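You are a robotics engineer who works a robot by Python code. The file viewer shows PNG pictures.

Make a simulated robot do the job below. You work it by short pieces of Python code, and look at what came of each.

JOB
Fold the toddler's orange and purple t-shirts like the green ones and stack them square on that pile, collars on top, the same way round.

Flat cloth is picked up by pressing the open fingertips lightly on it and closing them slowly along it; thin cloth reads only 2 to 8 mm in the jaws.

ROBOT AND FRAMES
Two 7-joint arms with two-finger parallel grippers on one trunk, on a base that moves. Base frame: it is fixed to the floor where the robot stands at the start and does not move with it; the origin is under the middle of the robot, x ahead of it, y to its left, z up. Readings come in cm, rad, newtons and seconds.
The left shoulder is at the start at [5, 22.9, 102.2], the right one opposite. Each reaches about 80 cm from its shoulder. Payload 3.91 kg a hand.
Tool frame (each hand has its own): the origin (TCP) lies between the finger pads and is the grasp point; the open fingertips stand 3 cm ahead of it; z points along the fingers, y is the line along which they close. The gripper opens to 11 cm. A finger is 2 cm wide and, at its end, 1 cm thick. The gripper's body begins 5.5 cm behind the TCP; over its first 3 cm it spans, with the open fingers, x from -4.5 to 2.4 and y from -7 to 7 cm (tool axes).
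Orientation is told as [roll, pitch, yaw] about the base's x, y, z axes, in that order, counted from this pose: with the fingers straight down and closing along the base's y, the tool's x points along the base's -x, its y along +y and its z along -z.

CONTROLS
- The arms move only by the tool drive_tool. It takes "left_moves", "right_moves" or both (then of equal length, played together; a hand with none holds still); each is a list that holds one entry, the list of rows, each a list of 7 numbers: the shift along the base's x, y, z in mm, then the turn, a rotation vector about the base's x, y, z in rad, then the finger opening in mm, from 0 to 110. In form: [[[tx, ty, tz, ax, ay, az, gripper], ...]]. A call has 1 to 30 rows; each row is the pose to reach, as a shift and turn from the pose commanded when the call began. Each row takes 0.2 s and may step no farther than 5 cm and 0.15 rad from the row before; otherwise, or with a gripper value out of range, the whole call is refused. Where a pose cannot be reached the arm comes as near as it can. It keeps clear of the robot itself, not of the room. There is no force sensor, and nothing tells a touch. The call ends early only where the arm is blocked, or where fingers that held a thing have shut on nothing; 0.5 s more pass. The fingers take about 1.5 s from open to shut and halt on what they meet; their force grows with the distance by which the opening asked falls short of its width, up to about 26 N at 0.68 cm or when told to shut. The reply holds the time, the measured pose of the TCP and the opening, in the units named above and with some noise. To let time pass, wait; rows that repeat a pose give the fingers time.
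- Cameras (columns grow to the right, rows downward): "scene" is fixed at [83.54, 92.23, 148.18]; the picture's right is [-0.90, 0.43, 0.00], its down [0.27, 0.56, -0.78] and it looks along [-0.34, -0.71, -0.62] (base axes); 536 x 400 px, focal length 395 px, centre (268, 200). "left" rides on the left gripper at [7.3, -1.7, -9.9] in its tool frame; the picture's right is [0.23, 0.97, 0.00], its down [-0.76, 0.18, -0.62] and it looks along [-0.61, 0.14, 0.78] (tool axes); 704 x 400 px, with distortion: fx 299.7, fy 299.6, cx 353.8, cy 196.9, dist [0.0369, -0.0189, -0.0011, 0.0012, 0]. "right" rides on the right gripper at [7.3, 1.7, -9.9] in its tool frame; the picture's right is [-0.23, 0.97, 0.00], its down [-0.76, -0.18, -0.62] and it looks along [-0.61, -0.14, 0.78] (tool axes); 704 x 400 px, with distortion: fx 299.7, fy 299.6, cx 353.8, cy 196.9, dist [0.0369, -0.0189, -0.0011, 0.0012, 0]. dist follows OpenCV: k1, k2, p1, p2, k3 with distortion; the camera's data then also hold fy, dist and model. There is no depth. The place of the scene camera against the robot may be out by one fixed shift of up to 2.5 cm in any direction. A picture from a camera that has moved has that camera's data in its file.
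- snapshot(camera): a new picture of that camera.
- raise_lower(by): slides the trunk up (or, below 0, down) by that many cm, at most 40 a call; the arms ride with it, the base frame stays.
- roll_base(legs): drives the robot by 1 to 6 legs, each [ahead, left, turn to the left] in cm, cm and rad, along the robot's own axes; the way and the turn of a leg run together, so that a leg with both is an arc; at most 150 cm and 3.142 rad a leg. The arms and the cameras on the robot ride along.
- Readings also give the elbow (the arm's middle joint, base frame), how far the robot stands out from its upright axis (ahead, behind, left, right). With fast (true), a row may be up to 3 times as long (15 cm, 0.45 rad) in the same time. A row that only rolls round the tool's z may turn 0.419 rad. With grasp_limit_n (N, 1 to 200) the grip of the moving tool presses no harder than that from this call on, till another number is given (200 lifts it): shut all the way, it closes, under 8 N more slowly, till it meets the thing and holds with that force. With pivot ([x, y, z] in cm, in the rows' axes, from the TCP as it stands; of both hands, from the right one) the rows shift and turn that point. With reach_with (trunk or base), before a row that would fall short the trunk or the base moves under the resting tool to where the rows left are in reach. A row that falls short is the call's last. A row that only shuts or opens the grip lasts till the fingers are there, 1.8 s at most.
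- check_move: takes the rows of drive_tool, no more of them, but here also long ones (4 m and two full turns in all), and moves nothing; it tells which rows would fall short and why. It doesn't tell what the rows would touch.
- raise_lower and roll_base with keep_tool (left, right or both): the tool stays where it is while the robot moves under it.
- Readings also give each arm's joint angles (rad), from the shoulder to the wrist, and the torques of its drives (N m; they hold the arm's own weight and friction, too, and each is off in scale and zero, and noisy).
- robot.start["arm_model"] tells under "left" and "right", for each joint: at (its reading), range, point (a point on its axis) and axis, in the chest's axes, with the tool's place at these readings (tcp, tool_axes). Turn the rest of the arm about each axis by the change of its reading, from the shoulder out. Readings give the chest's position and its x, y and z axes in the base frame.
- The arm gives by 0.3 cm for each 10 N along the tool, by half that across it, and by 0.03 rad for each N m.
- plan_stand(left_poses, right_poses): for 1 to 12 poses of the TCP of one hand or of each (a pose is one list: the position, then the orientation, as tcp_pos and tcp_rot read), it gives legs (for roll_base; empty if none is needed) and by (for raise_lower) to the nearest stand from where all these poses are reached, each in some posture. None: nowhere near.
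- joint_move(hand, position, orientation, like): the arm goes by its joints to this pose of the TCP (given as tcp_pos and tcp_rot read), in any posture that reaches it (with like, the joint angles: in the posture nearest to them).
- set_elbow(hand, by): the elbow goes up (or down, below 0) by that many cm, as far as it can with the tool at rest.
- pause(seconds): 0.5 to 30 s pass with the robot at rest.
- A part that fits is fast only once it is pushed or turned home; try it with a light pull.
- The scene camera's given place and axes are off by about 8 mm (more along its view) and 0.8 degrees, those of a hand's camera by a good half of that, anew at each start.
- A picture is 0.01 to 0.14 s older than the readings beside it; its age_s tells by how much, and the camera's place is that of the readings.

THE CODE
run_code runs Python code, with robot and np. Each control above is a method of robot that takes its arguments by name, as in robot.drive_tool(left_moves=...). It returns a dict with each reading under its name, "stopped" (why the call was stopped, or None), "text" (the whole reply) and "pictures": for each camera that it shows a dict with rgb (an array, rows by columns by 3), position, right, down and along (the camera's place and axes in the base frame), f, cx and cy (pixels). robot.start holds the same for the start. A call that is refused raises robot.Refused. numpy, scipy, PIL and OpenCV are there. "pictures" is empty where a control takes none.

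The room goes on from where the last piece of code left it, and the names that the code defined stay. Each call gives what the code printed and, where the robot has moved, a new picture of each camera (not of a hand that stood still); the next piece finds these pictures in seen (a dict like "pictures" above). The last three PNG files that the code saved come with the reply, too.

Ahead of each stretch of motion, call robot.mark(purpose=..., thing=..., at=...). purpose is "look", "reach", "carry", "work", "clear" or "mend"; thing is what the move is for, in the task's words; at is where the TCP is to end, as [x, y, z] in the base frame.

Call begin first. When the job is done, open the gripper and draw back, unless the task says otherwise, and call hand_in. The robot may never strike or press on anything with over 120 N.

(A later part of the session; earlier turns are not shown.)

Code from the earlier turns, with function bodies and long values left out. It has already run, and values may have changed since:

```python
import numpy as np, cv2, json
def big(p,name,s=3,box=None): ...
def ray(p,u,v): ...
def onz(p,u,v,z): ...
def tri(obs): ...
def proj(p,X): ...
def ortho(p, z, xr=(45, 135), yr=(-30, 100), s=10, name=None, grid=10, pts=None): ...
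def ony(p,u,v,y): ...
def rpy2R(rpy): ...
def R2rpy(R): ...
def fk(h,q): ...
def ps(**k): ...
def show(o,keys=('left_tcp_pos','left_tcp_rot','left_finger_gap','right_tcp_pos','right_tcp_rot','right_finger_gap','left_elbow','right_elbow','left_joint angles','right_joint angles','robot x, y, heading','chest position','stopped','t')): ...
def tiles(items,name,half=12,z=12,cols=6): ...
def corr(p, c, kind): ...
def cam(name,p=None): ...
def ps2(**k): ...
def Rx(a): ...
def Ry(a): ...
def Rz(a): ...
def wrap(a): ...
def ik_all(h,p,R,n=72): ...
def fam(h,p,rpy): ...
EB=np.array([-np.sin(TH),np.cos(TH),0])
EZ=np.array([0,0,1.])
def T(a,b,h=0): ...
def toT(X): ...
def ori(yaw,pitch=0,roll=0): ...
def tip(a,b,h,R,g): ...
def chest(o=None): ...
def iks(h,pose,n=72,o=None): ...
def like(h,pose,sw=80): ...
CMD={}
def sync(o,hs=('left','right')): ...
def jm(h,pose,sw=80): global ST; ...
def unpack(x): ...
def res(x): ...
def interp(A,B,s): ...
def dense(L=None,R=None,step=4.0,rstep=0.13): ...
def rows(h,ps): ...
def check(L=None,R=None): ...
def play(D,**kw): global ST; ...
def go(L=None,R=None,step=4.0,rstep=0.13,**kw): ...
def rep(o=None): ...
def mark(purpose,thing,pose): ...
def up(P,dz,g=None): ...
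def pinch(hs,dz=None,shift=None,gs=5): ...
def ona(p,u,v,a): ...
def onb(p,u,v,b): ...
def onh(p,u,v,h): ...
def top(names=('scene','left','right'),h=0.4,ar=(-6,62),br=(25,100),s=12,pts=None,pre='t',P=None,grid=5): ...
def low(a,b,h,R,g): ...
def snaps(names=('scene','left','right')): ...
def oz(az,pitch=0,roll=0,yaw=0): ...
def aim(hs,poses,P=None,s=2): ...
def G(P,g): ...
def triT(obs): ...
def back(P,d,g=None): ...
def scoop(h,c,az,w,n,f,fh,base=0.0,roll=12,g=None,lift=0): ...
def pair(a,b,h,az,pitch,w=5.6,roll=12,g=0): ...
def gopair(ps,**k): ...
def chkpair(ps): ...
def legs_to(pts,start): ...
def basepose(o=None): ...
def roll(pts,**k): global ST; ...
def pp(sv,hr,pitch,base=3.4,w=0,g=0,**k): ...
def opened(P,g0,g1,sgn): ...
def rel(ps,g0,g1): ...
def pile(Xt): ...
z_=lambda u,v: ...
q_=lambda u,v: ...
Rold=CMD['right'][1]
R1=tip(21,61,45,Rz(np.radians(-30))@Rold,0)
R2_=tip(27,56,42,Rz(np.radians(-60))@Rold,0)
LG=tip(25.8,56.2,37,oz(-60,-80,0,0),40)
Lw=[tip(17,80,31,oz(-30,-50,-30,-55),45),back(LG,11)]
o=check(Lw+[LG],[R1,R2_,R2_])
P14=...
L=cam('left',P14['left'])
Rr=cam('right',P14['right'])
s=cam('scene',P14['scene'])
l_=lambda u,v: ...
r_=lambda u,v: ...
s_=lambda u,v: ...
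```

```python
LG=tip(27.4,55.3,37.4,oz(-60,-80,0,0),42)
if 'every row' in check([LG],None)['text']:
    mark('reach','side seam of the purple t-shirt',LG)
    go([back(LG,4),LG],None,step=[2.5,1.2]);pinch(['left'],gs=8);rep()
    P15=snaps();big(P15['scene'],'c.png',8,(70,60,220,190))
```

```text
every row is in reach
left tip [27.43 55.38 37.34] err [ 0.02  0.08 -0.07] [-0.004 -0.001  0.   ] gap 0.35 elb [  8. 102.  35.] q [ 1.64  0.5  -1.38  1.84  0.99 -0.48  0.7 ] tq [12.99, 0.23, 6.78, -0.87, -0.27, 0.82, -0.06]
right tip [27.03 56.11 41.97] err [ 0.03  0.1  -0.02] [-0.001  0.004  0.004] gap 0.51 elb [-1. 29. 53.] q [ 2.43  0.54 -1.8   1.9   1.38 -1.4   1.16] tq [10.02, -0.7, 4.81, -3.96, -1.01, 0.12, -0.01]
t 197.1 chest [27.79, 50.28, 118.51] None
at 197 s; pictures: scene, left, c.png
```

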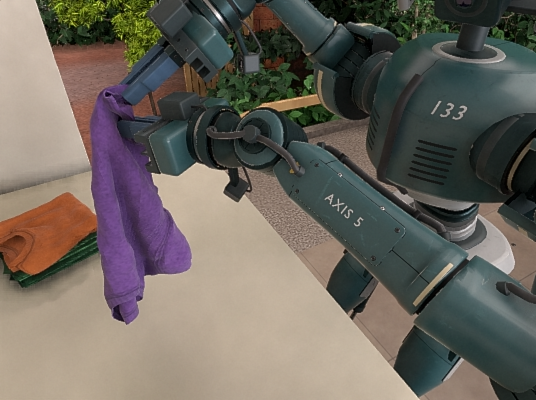

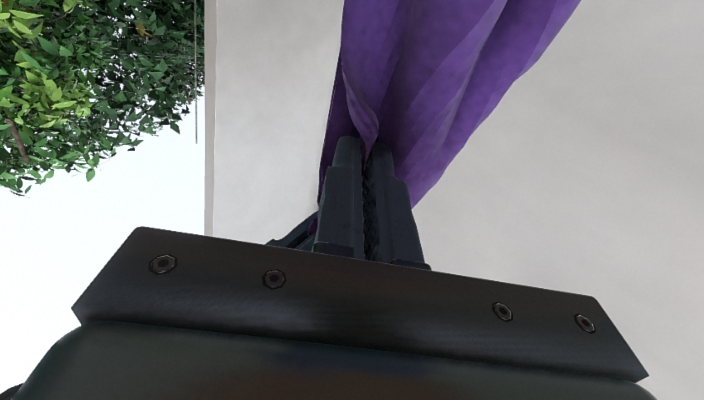

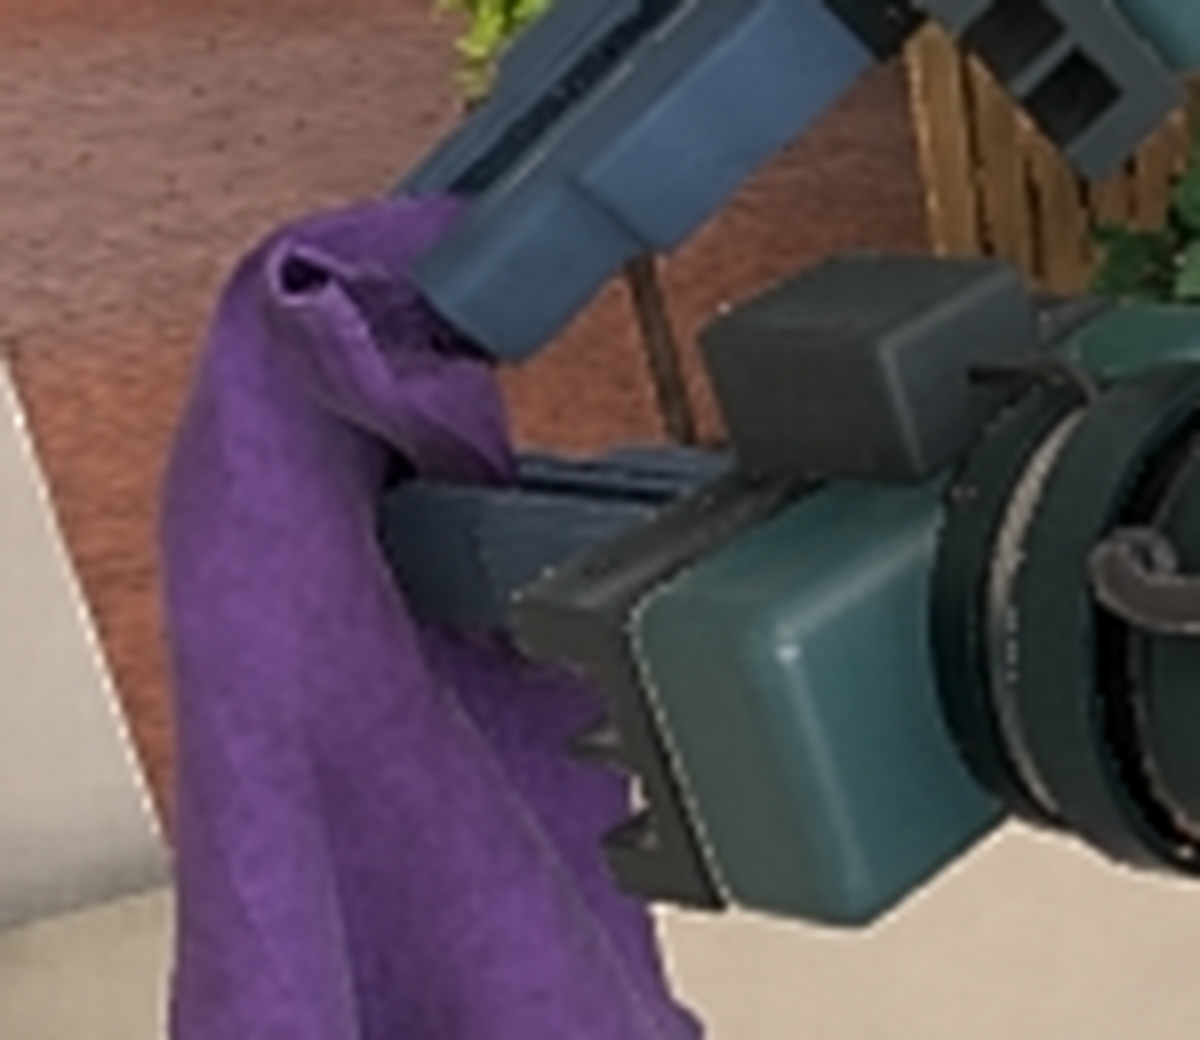

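```python
Rc=CMD['right']
Rw=[G(Rc,22),G(Rc,22),G(Rc,30),(Rc[0]-Rc[1][:,2]*5+EZ*1.5-EB*3,Rc[1],36),tip(20,44,40,oz(0,-30,30,55),40),tip(16,43,27,oz(0,-18,48,90),40)]
Lw=[None,None,None,None,tip(26,60,43,oz(-60,-76,0,0),0),tip(24,64,50,oz(-60,-72,0,0),0)]
if 'every row' in check(Lw,Rw)['text']:
    mark('reach','other hem corner of the purple t-shirt',Rw[-1]);go(Lw,Rw,step=[1,1,1,2,2.6,2.6],rstep=0.14);rep()
    ST=robot.pause(seconds=1.0)
    P16=snaps();big(P16['scene'],'c.png',4,(60,0,330,340));big(P16['right'],'b.png',2)
```

```text
every row is in reach
left tip [24.11 64.13 49.94] err [ 0.11  0.15 -0.06] [-0.003  0.004 -0.002] gap 0.35 elb [  4. 107.  43.] q [ 1.97  0.67 -1.28  1.77  1.76 -0.78  0.26] tq [11.11, -0.77, 6.0, -2.8, -0.28, 1.18, -0.03]
right tip [16.04 43.07 26.99] err [ 0.04  0.07 -0.01] [ 0.001  0.002 -0.002] gap 4.05 elb [-16.  13.  34.] q [ 1.96  1.51 -1.68  2.09  2.22 -1.06 -0.9 ] tq [6.27, -3.3, 5.92, -0.57, 0.29, 0.54, 0.04]
t 201.8 chest [27.79, 50.28, 118.54] None
at 203 s; pictures: scene, right, left, c.png, b.png
```

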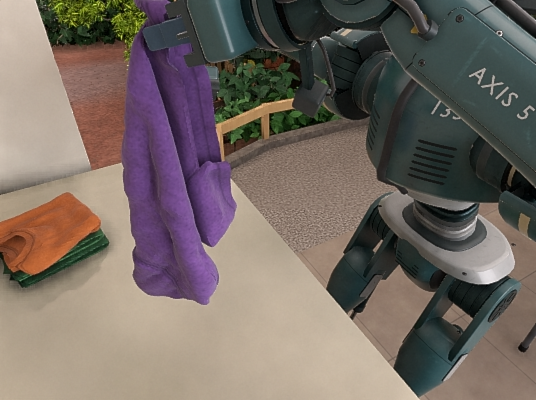

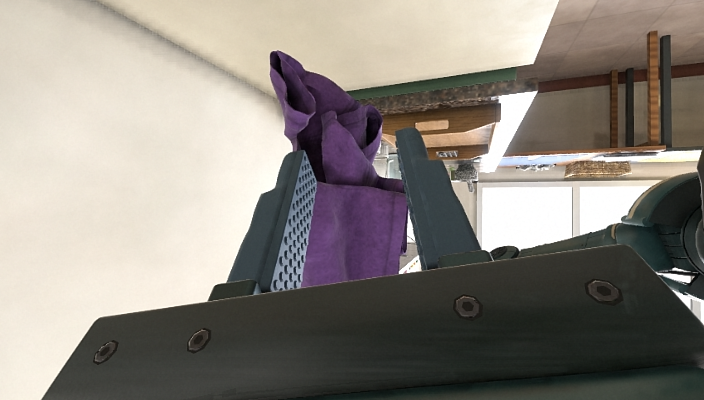

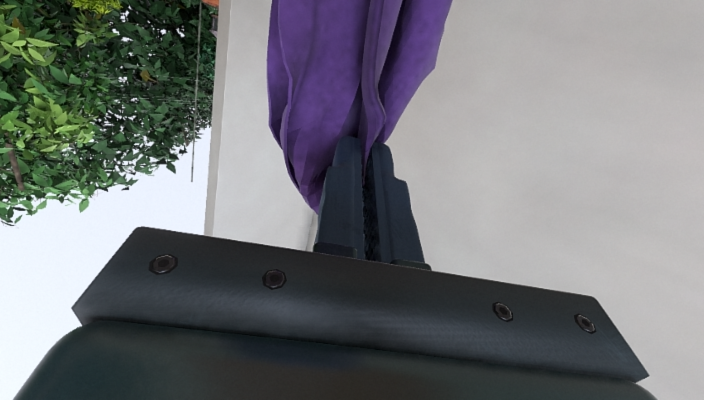

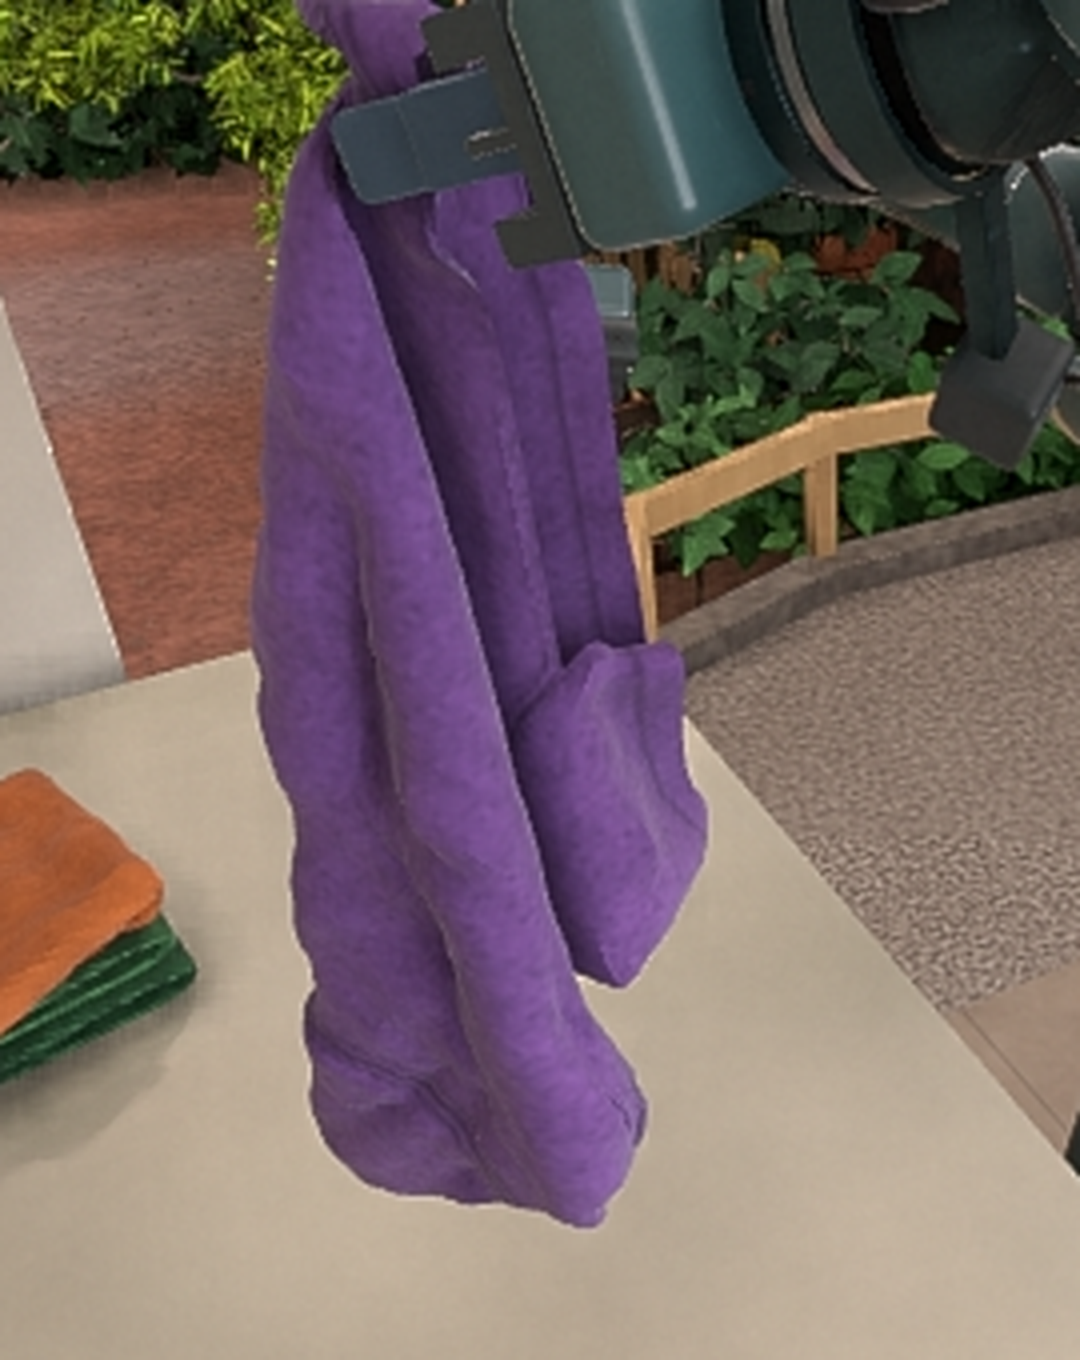

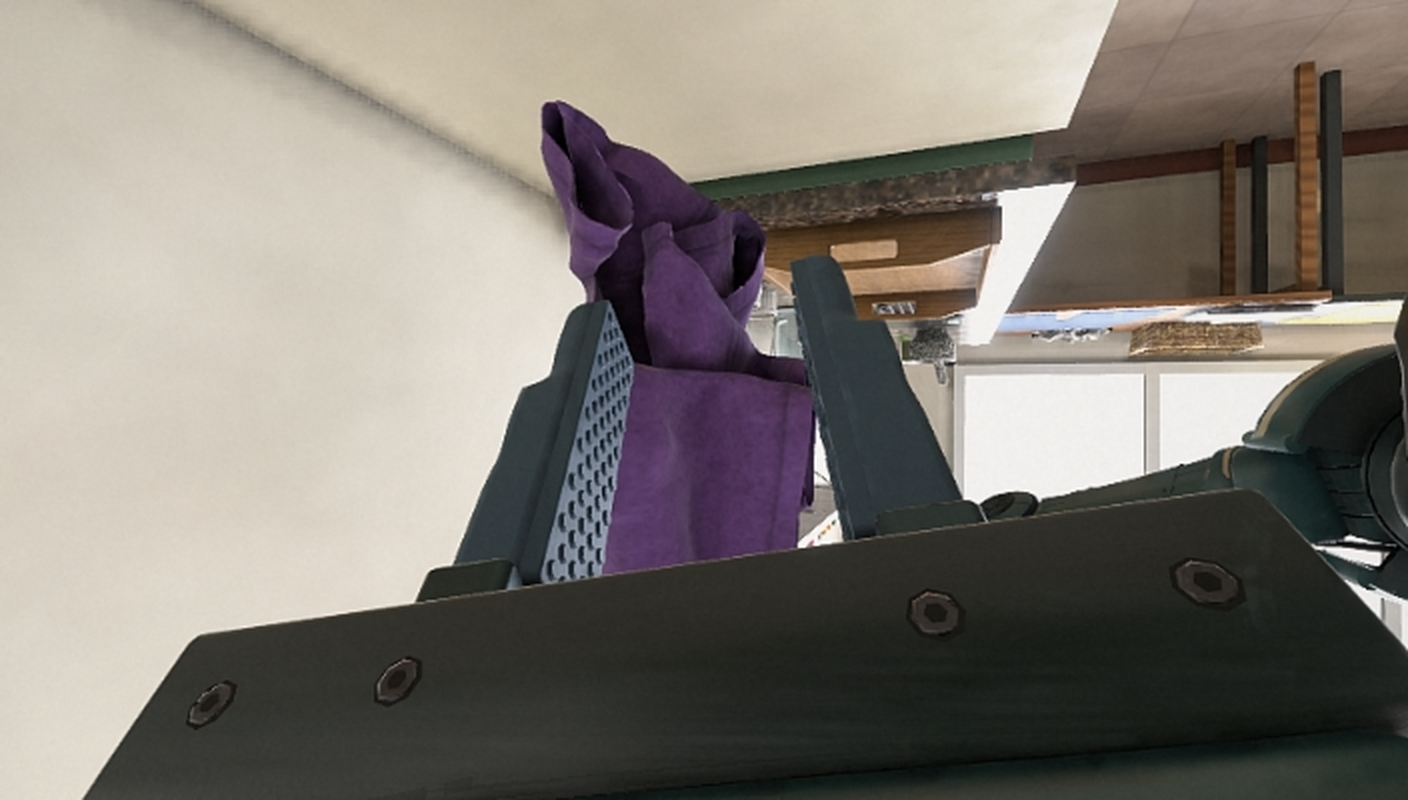

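```python
L=cam('left',P16['left']);Rr=cam('right',P16['right']);s=cam('scene',P16['scene'])
def on_line(p1,u,v,p2,A,B):
    "point on the ray of p1 whose image in p2 lies on the line A-B"
    o,d=ray(p1,u,v);o2,d1=ray(p2,*A);_,d2=ray(p2,*B);n=np.cross(d1,d2);X_=o+d*((o2-o)@n)/(d@n)
    return toT(X_).round(1),np.round(proj(p2,X_),1)
A,B=(60+600/4,330/4),(60+645/4,635/4)
print('corner',on_line(Rr,405,194,s,A,B));print('hem up',on_line(Rr,399,272,s,A,B))
A2,B2=(60+555/4,330/4),(60+602/4,635/4)
print('stitch',on_line(Rr,390,192,s,A2,B2),on_line(Rr,385,272,s,A2,B2))
print('cam R',toT(Rr['position']).round(1))
big(P16['right'],'b.png',6,(260,40,440,290));big(P16['scene'],'c.png',7,(150,50,260,260))
```

```text
corner (array([18.8, 67.4, 28. ]), array([229.5, 214.7]))
hem up (array([19.4, 67.7, 37.9]), array([220.3, 152.1]))
stitch (array([23.9, 78.9, 27.3]), array([231.4, 294.5])) (array([24.5, 79.2, 40.8]), array([216.8, 199.7]))
cam R [10.5 29.8 29.1]
at 203 s; pictures: b.png, c.png
```

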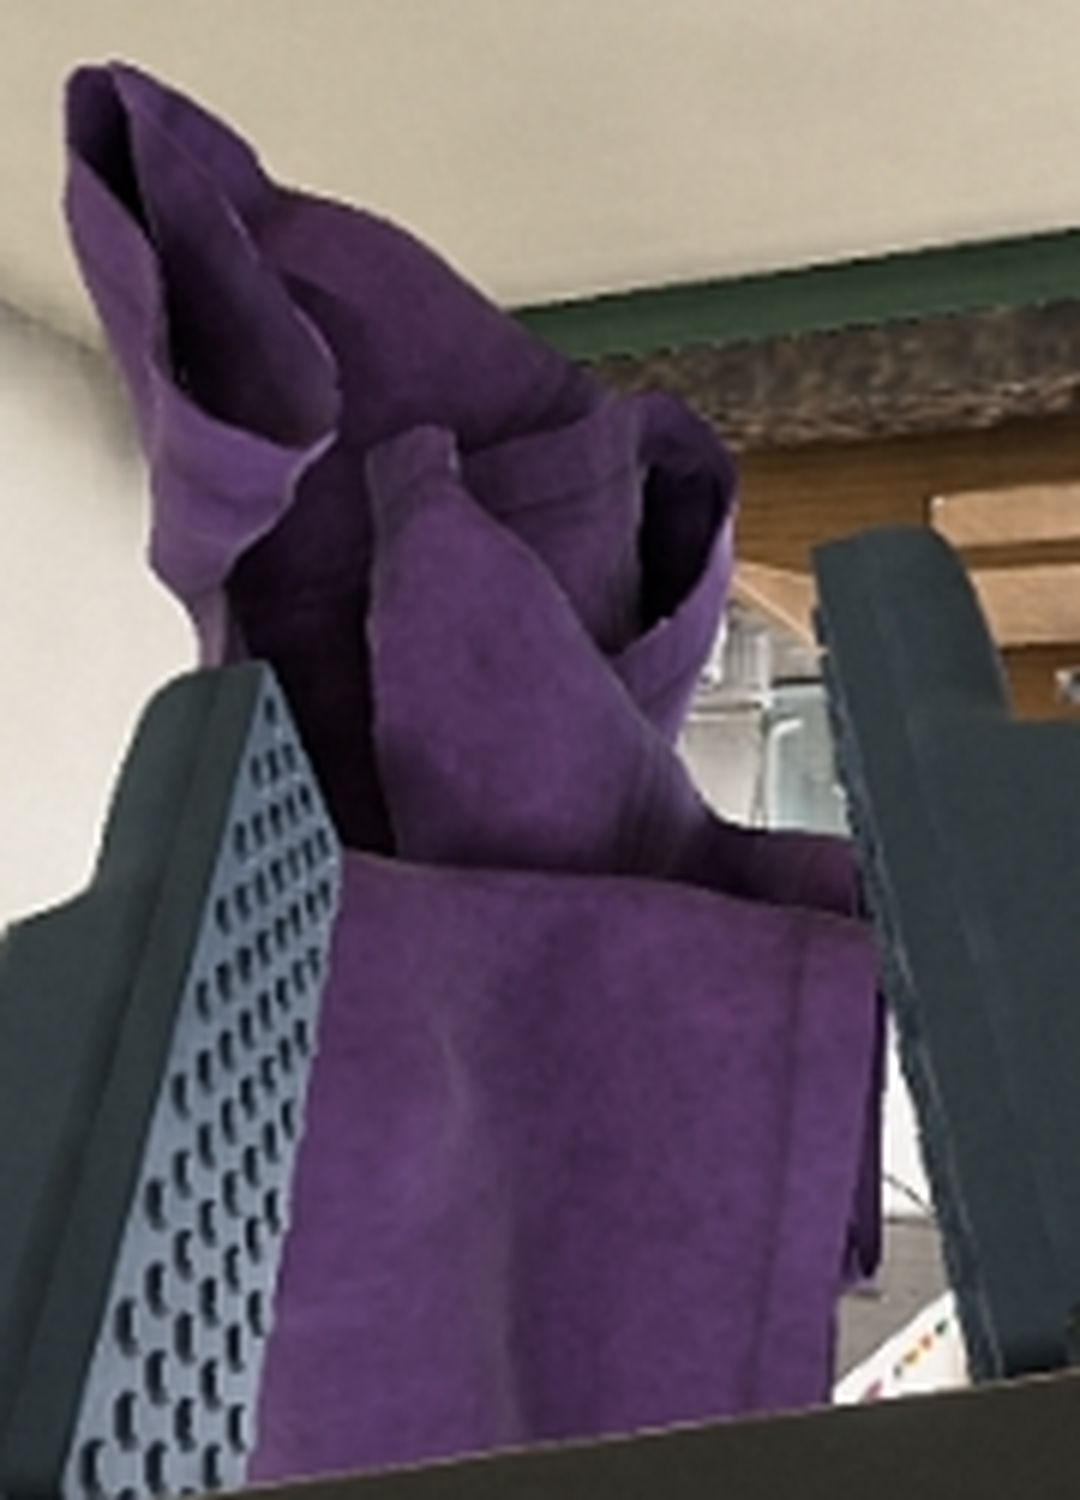

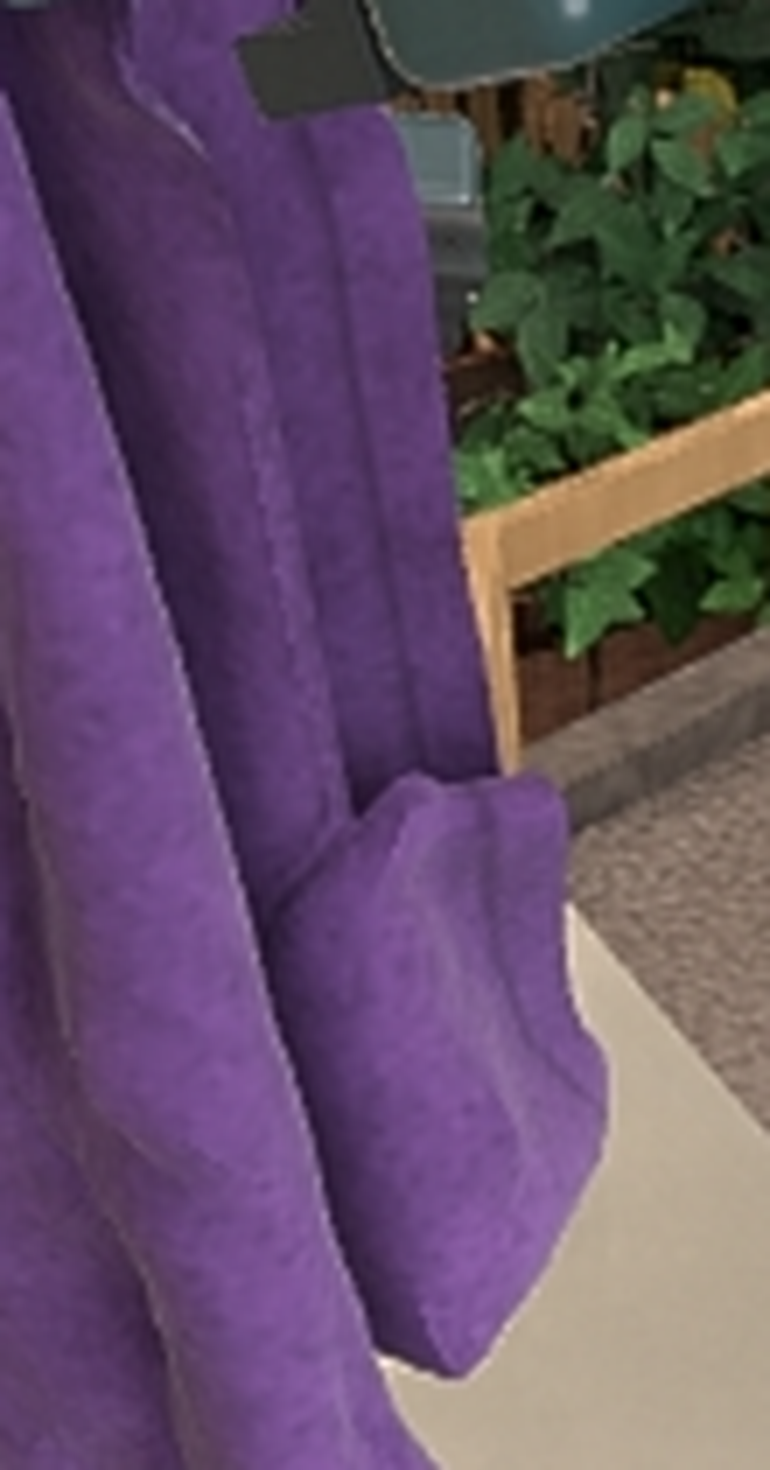

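```python
Lold=CMD['left'];LH=tip(30,68,50,oz(-10,-72,0,0),0)
RG=tip(28.3,64.3,29.5,oz(50,-75,0,0),45)
Lw=[tip(27,66,50,oz(-35,-72,0,0),0),LH];Rw=[tip(17,48,30,oz(55,-62,0,15),45),back(RG,14)]
if 'every row' in check(Lw+[LH],Rw+[RG])['text']:
    mark('reach','other hem corner of the purple t-shirt',RG);go(Lw,Rw,step=1.6,rstep=0.08);rep()
    ST=robot.pause(seconds=1.0)
    P17=snaps();big(P17['scene'],'c.png',4,(0,0,300,340));big(P17['right'],'b.png',3,(200,0,520,300))
```

```text
every row is in reach
left tip [30.05 68.06 49.97] err [ 0.05  0.07 -0.04] [-0.003 -0.003 -0.   ] gap 0.35 elb [  3. 100.  51.] q [ 2.25  0.43 -1.55  1.77  1.04 -1.3   1.31] tq [11.26, 1.2, 5.37, -3.78, -0.88, 0.33, -0.09]
right tip [19.6  54.03 33.09] err [-0.01  0.1  -0.02] [-0.002  0.002 -0.002] gap 4.35 elb [-12.  14.  36.] q [ 2.01  1.36 -1.78  2.36  1.43 -0.38  0.38] tq [6.65, -2.62, 5.47, -1.14, -0.02, 0.91, -0.01]
t 206.4 chest [27.79, 50.27, 118.55] None
at 208 s; pictures: scene, right, left, c.png, b.png
```

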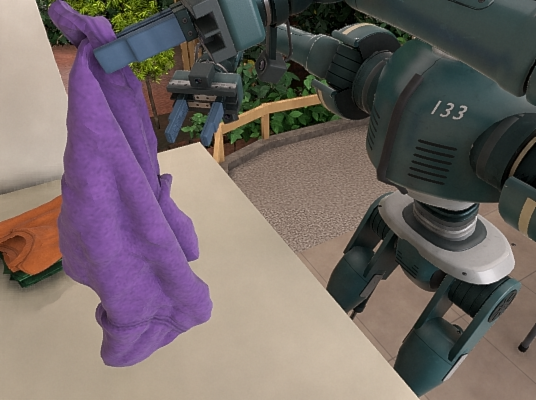

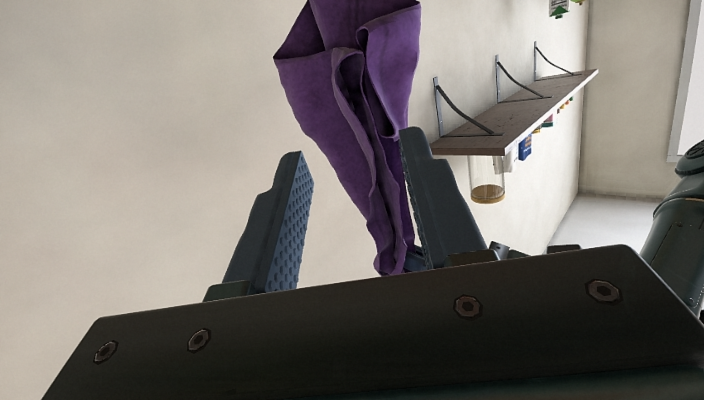

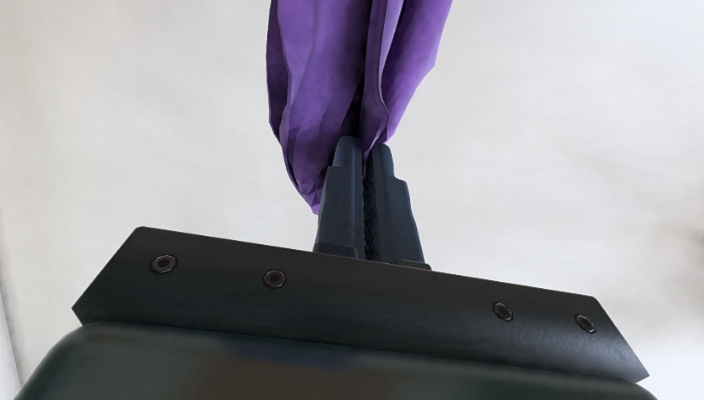

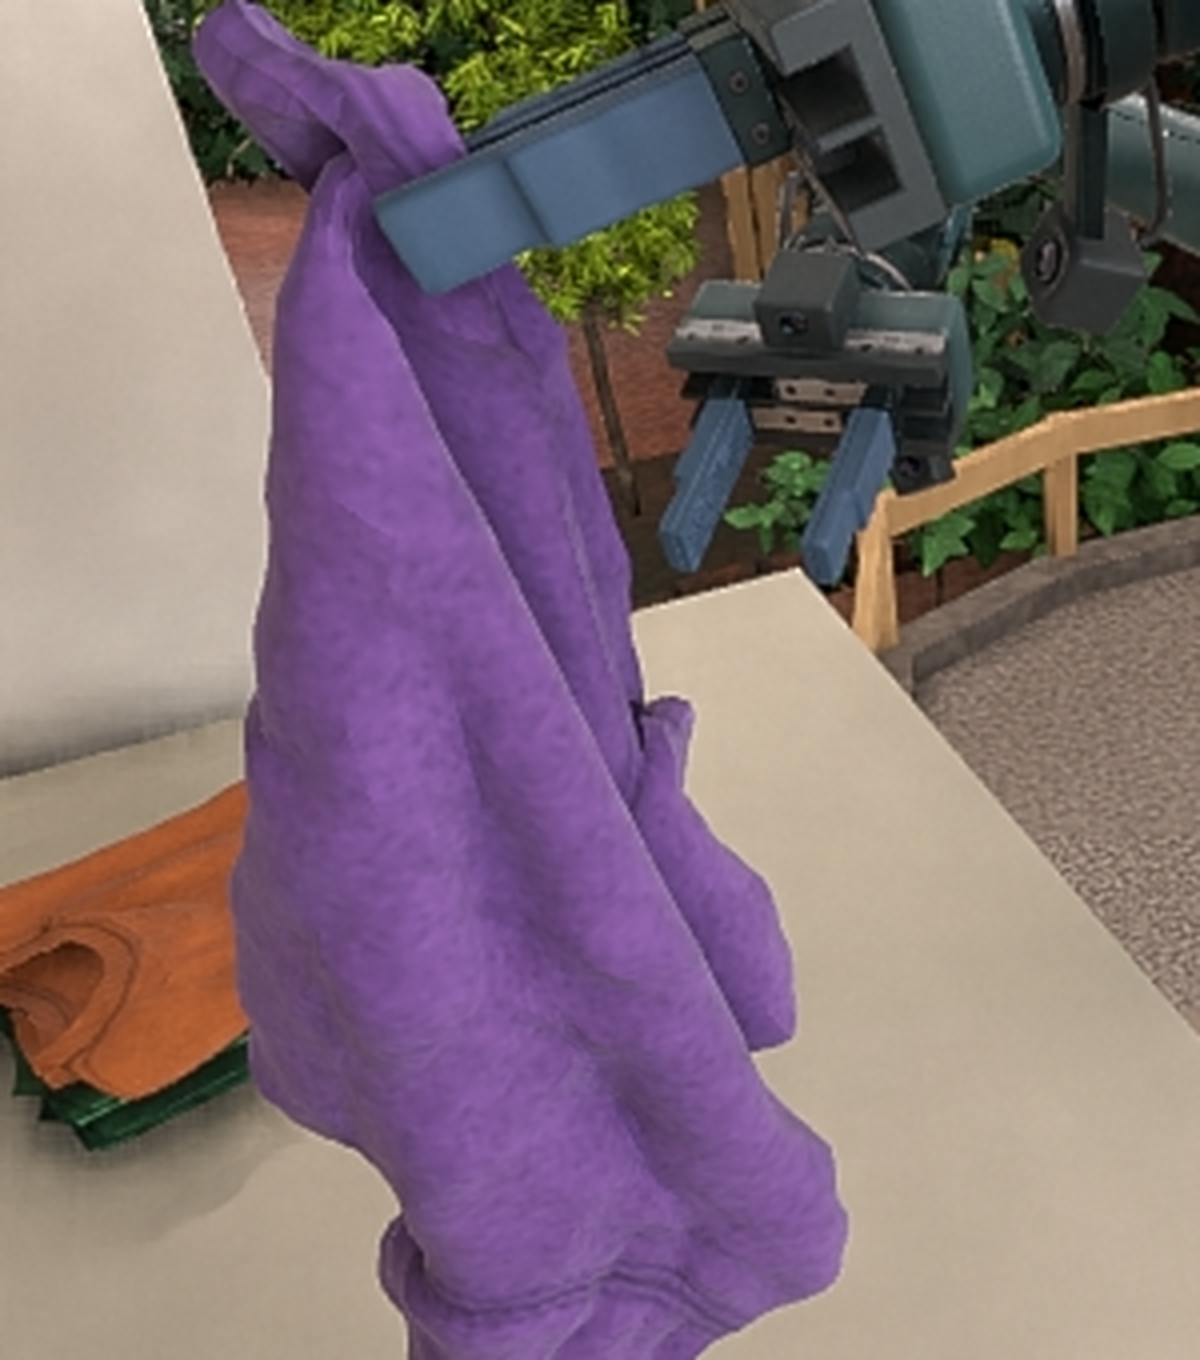

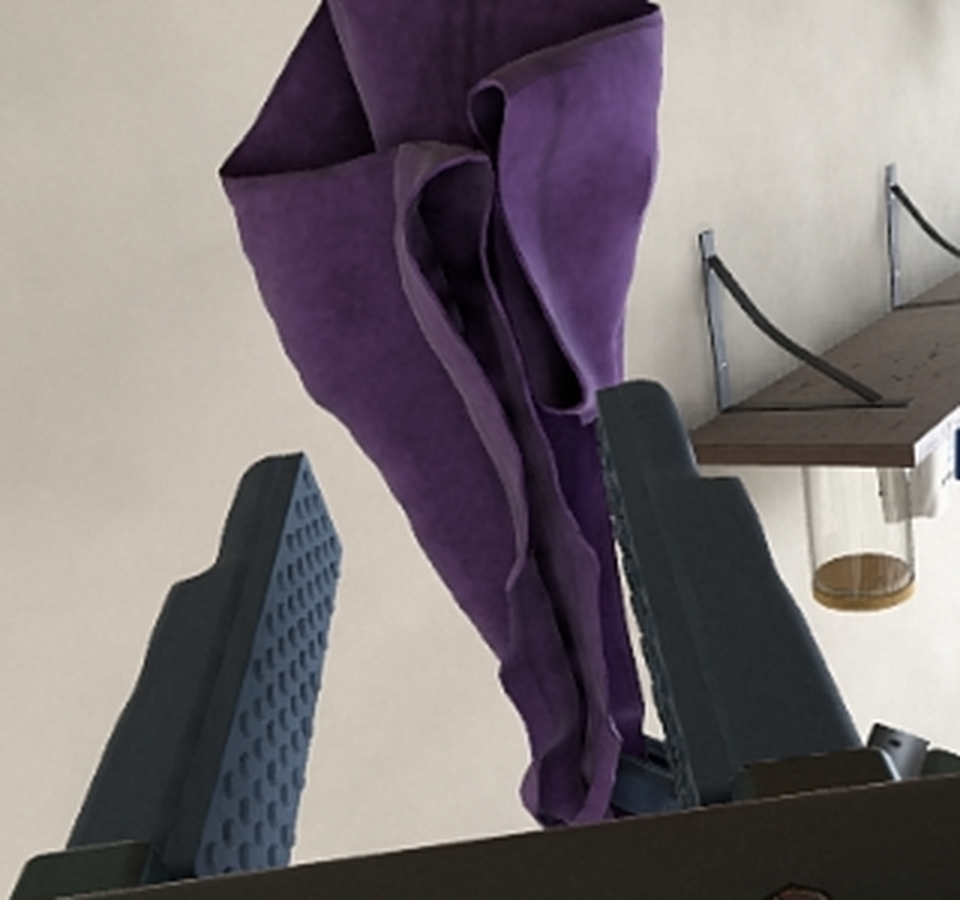

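```python
def moved(p,A,B):
    M=B[1]@A[1].T;q=dict(p);q['position']=B[0]+M@(np.array(p['position'])-A[0])
    for k in('right','down','along'): q[k]=M@np.array(p[k])
    return q
Ro=moved(cam('right',P16['right']),Lold,LH);So=moved(cam('scene',P16['scene']),Lold,LH);Rn=cam('right',P17['right']);s=cam('scene',P17['scene'])
n_=lambda u,v:(Rn,200+u/3-.5,v/3-.5);o_=lambda u,v:(Ro,260+u/6-.5,40+v/6-.5)
print('corner',triT([n_(455,160),o_(872,928)]))
print('corner far layer',triT([n_(410,210),o_(868,960)]))
print('hem up',on_line(Ro,399,272,Rn,(200+430/3,330/3),(200+510/3,450/3)))
print('sleeve top',triT([n_(575,412),o_(872,1275),(So,150+555/7,50+785/7)]))
print('sleeve low',triT([n_(488,85),o_(858,840),(So,150+607/7,50+1100/7)]))
print('seam far',on_line(Rn,200+225/3,178/3,Ro,(260+345/6,40+850/6),(260+600/6,40+878/6)))
print(toT(Rn['position']).round(1))
```

```text
corner (array([26.6, 62.9, 28.2]), [0.08, 0.08])
corner far layer (array([27.5, 61.8, 28.9]), [0.2, 0.2])
hem up (array([26.8, 63.4, 36.9]), array([376.1, 159.1]))
sleeve top (array([25. , 64.1, 34.9]), [0.27, 0.36, 0.44])
sleeve low (array([25.4, 63.4, 26.6]), [0.3, 0.95, 0.99])
seam far (array([56.4, 76.1, 25.1]), array([ 97.9, 157.2]))
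[ 9.4 44.5 29.3]
at 208 s; pictures: none, as the robot has not moved
```

```python
RG=tip(29.9,62.4,29.6,oz(40,-80,0,0),32)
if 'every row' in check(None,[back(RG,5),RG])['text']:
    mark('reach','other hem corner of the purple t-shirt',RG);go(None,[back(RG,5)],step=2);rep()
    P18=aim(('right',),(back(RG,2.2),),s=2);big(P18['right'],'b.png',5,(250,0,480,220))
```

```text
every row is in reach
left tip [30.03 68.05 49.96] err [ 0.03  0.06 -0.05] [-0.003 -0.003 -0.002] gap 0.35 elb [  3. 101.  51.] q [ 2.25  0.43 -1.55  1.77  1.04 -1.3   1.31] tq [10.92, 1.58, 5.34, -3.82, -0.92, 0.28, -0.05]
right tip [26.18 59.34 30.53] err [0.05 0.12 0.06] [-0.003 -0.001 -0.001] gap 3.19 elb [-2. 18. 33.] q [ 1.61  1.04 -1.54  2.28  0.44 -0.58  1.23] tq [9.78, 0.23, 5.76, 0.32, -0.43, 0.46, -0.05]
t 209.4 chest [27.78, 50.27, 118.55] None
at 210 s; pictures: scene, right, aim_right.png, b.png
```

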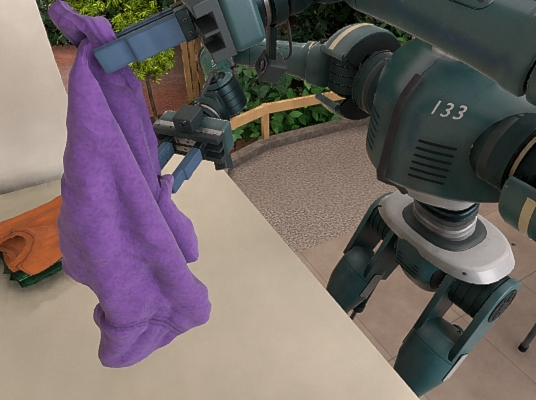

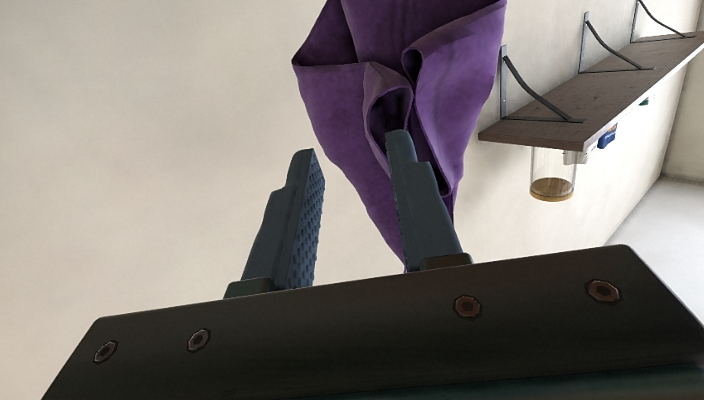

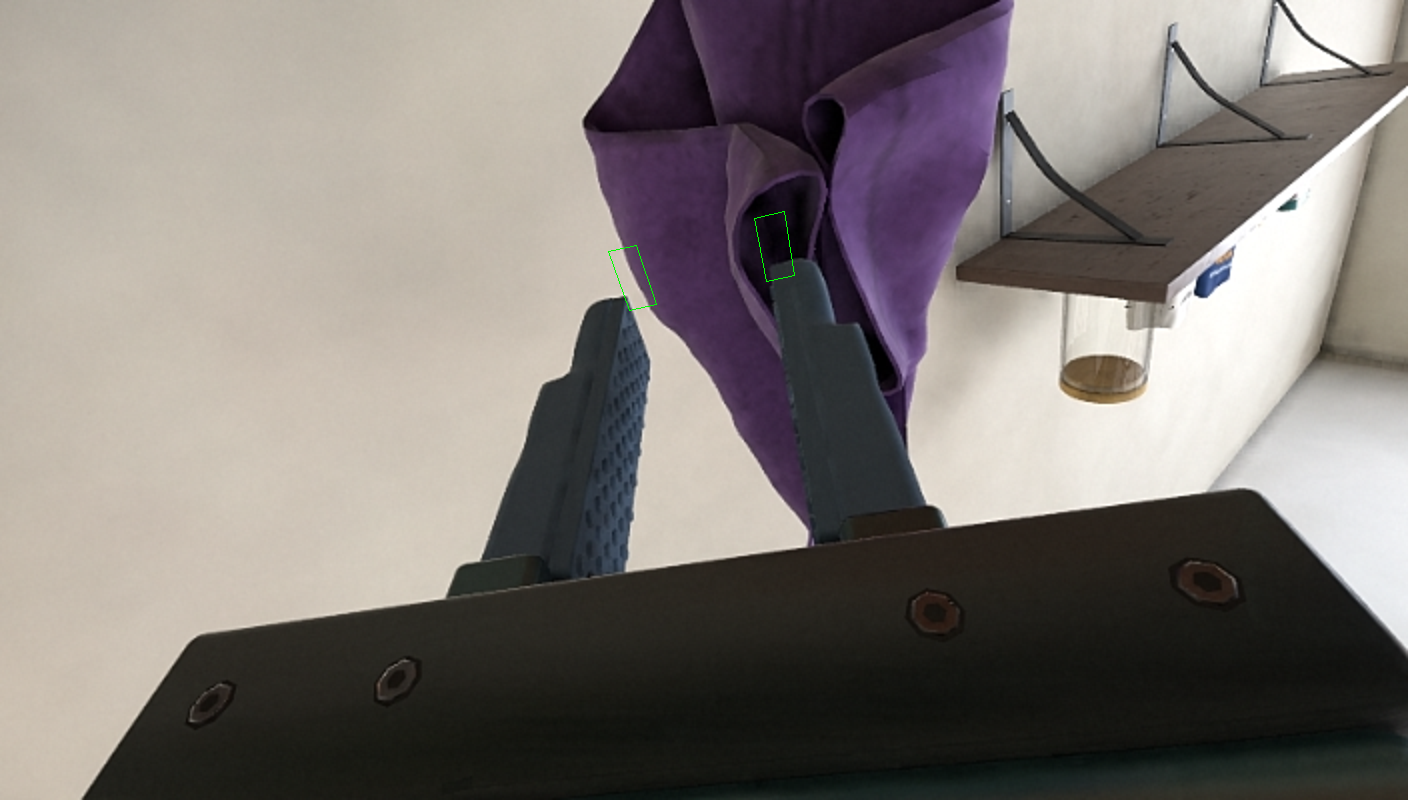

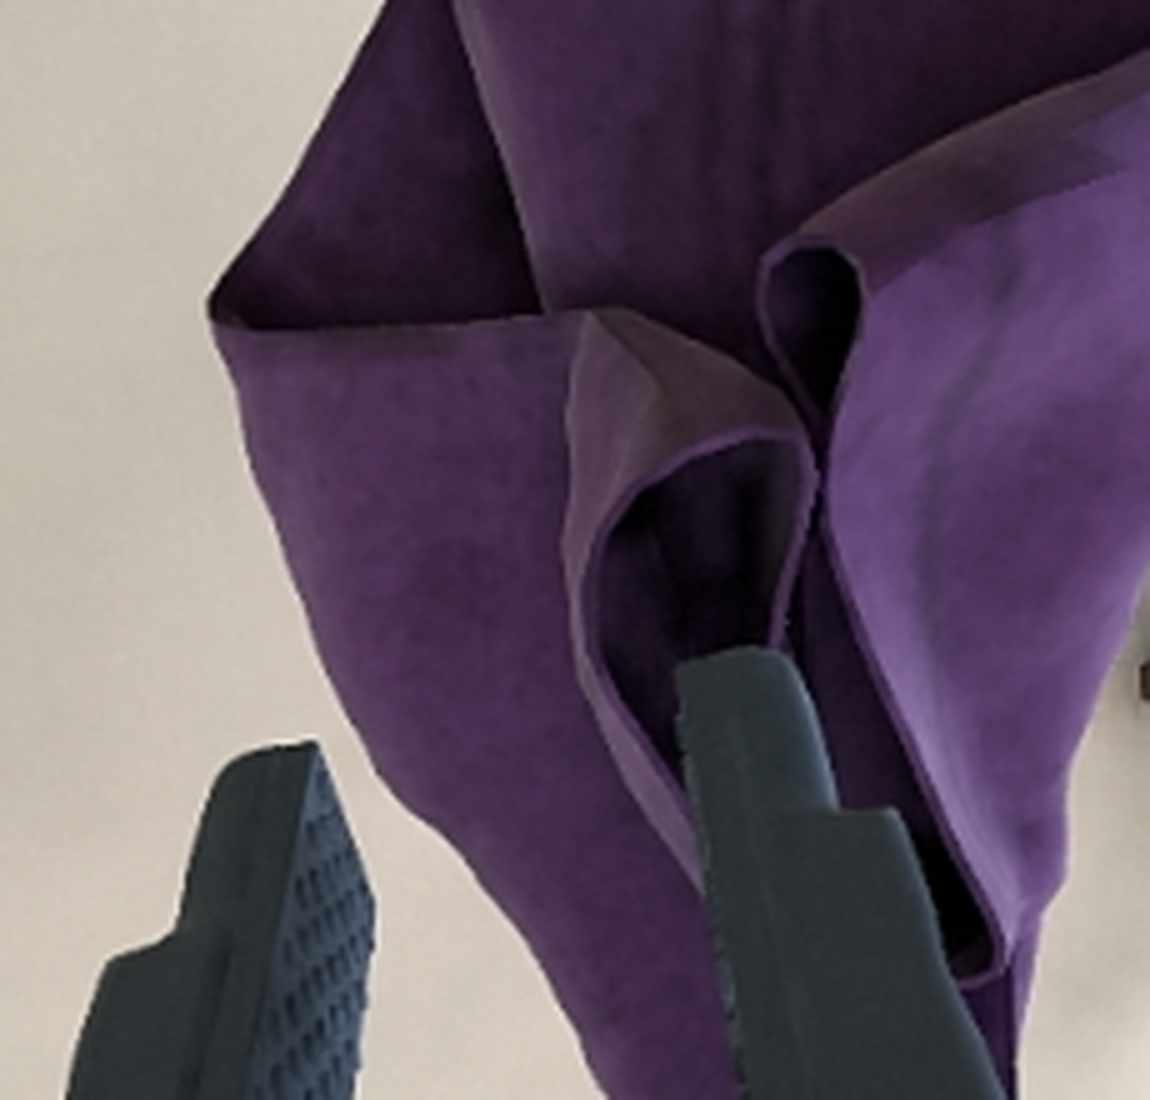

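```python
RG=back(tip(29.9,62.4,29.3,oz(40,-80,0,0),32),-0.3)
go(None,[back(RG,2.5),RG],step=[1,0.8])
pinch(['right'],shift={'right':RG[1][:,1]*0.9},gs=7);rep()
if ST['right_finger_gap']>0.05:
    Rw=[tip(29,57,32,oz(45,-72,0,5),0)]
    mark('work','spread the purple t-shirt by its hem',Rw[-1]);go(None,Rw,step=1.6);rep()
```

```text
left tip [30.05 68.08 49.95] err [ 0.05  0.09 -0.06] [-0.002 -0.001 -0.   ] gap 0.35 elb [  3. 101.  51.] q [ 2.26  0.43 -1.57  1.77  1.06 -1.28  1.31] tq [11.11, 1.15, 5.31, -3.92, -0.92, 0.28, -0.05]
right tip [29.49 63.35 29.28] err [-0.05  0.06  0.04] [-0.004  0.     0.001] gap 0.19 elb [ 2. 21. 33.] q [ 1.58  0.86 -1.56  2.13  0.35 -0.6   1.28] tq [10.8, -0.22, 6.67, -0.02, -0.59, 0.25, 0.04]
t 213.0 chest [27.79, 50.28, 118.52] None
left tip [30.03 68.1  49.99] err [ 0.03  0.11 -0.02] [-0.003 -0.003 -0.002] gap 0.35 elb [  3. 101.  51.] q [ 2.26  0.43 -1.57  1.78  1.05 -1.28  1.32] tq [10.54, 1.56, 5.05, -3.63, -1.0, 0.27, -0.01]
right tip [29.05 57.04 32.06] err [0.04 0.05 0.07] [ 0.     0.005 -0.005] gap 0.19 elb [-4. 18. 41.] q [ 2.1   1.02 -1.98  2.08  1.11 -0.31  0.69] tq [9.82, -2.23, 6.62, -1.46, -0.28, 0.61, 0.03]
t 214.6 chest [27.79, 50.3, 118.64] None
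at 215 s; pictures: scene, right
```

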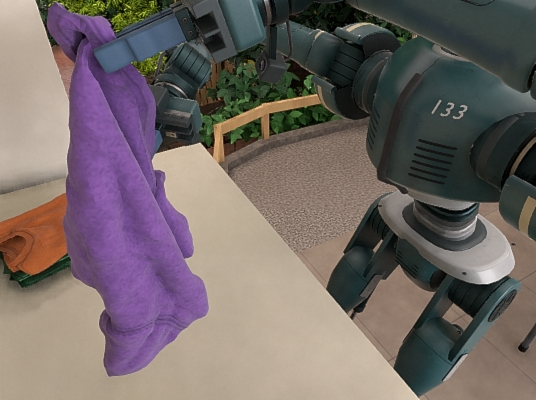

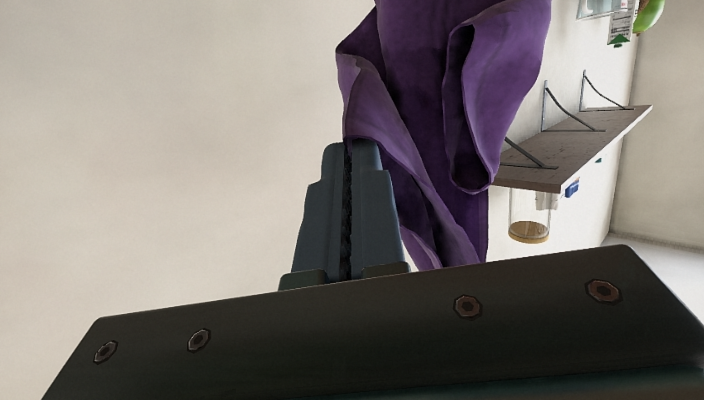

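```python
Lw=[tip(26,72,46,oz(-8,-72,0,0),0),tip(21,76,41,oz(-4,-72,0,0),0)]
Rw=[tip(26,53,39,oz(25,-50,15,35),0),tip(20,52,44.5,oz(0,-32,14,90),0)]
if 'every row' in check(Lw,Rw)['text']:
    mark('work','spread the purple t-shirt by its hem',Rw[-1]);go(Lw,Rw,step=1.8,rstep=0.1);rep()
    ST=robot.pause(seconds=0.7)
    P19=snaps();big(P19['scene'],'c.png',3.5,(60,0,400,400))
```

```text
every row is in reach
left tip [21.05 76.15 40.97] err [ 0.04  0.16 -0.04] [-0.006 -0.003  0.001] gap 0.35 elb [ -0. 108.  49.] q [ 2.26  0.7  -1.61  2.34  0.97 -1.52  1.63] tq [8.55, -1.03, 4.44, -4.31, -0.87, -0.24, -0.09]
right tip [19.96 52.   44.57] err [-0.04 -0.01  0.07] [0.002 0.002 0.002] gap 0.19 elb [-7. 24. 53.] q [ 2.62  0.76 -1.86  1.8   2.03 -1.37 -0.47] tq [8.03, -2.77, 3.9, -3.2, -0.46, 0.46, -0.04]
t 219.1 chest [27.8, 50.28, 118.63] None
at 220 s; pictures: scene, right, left, c.png
```

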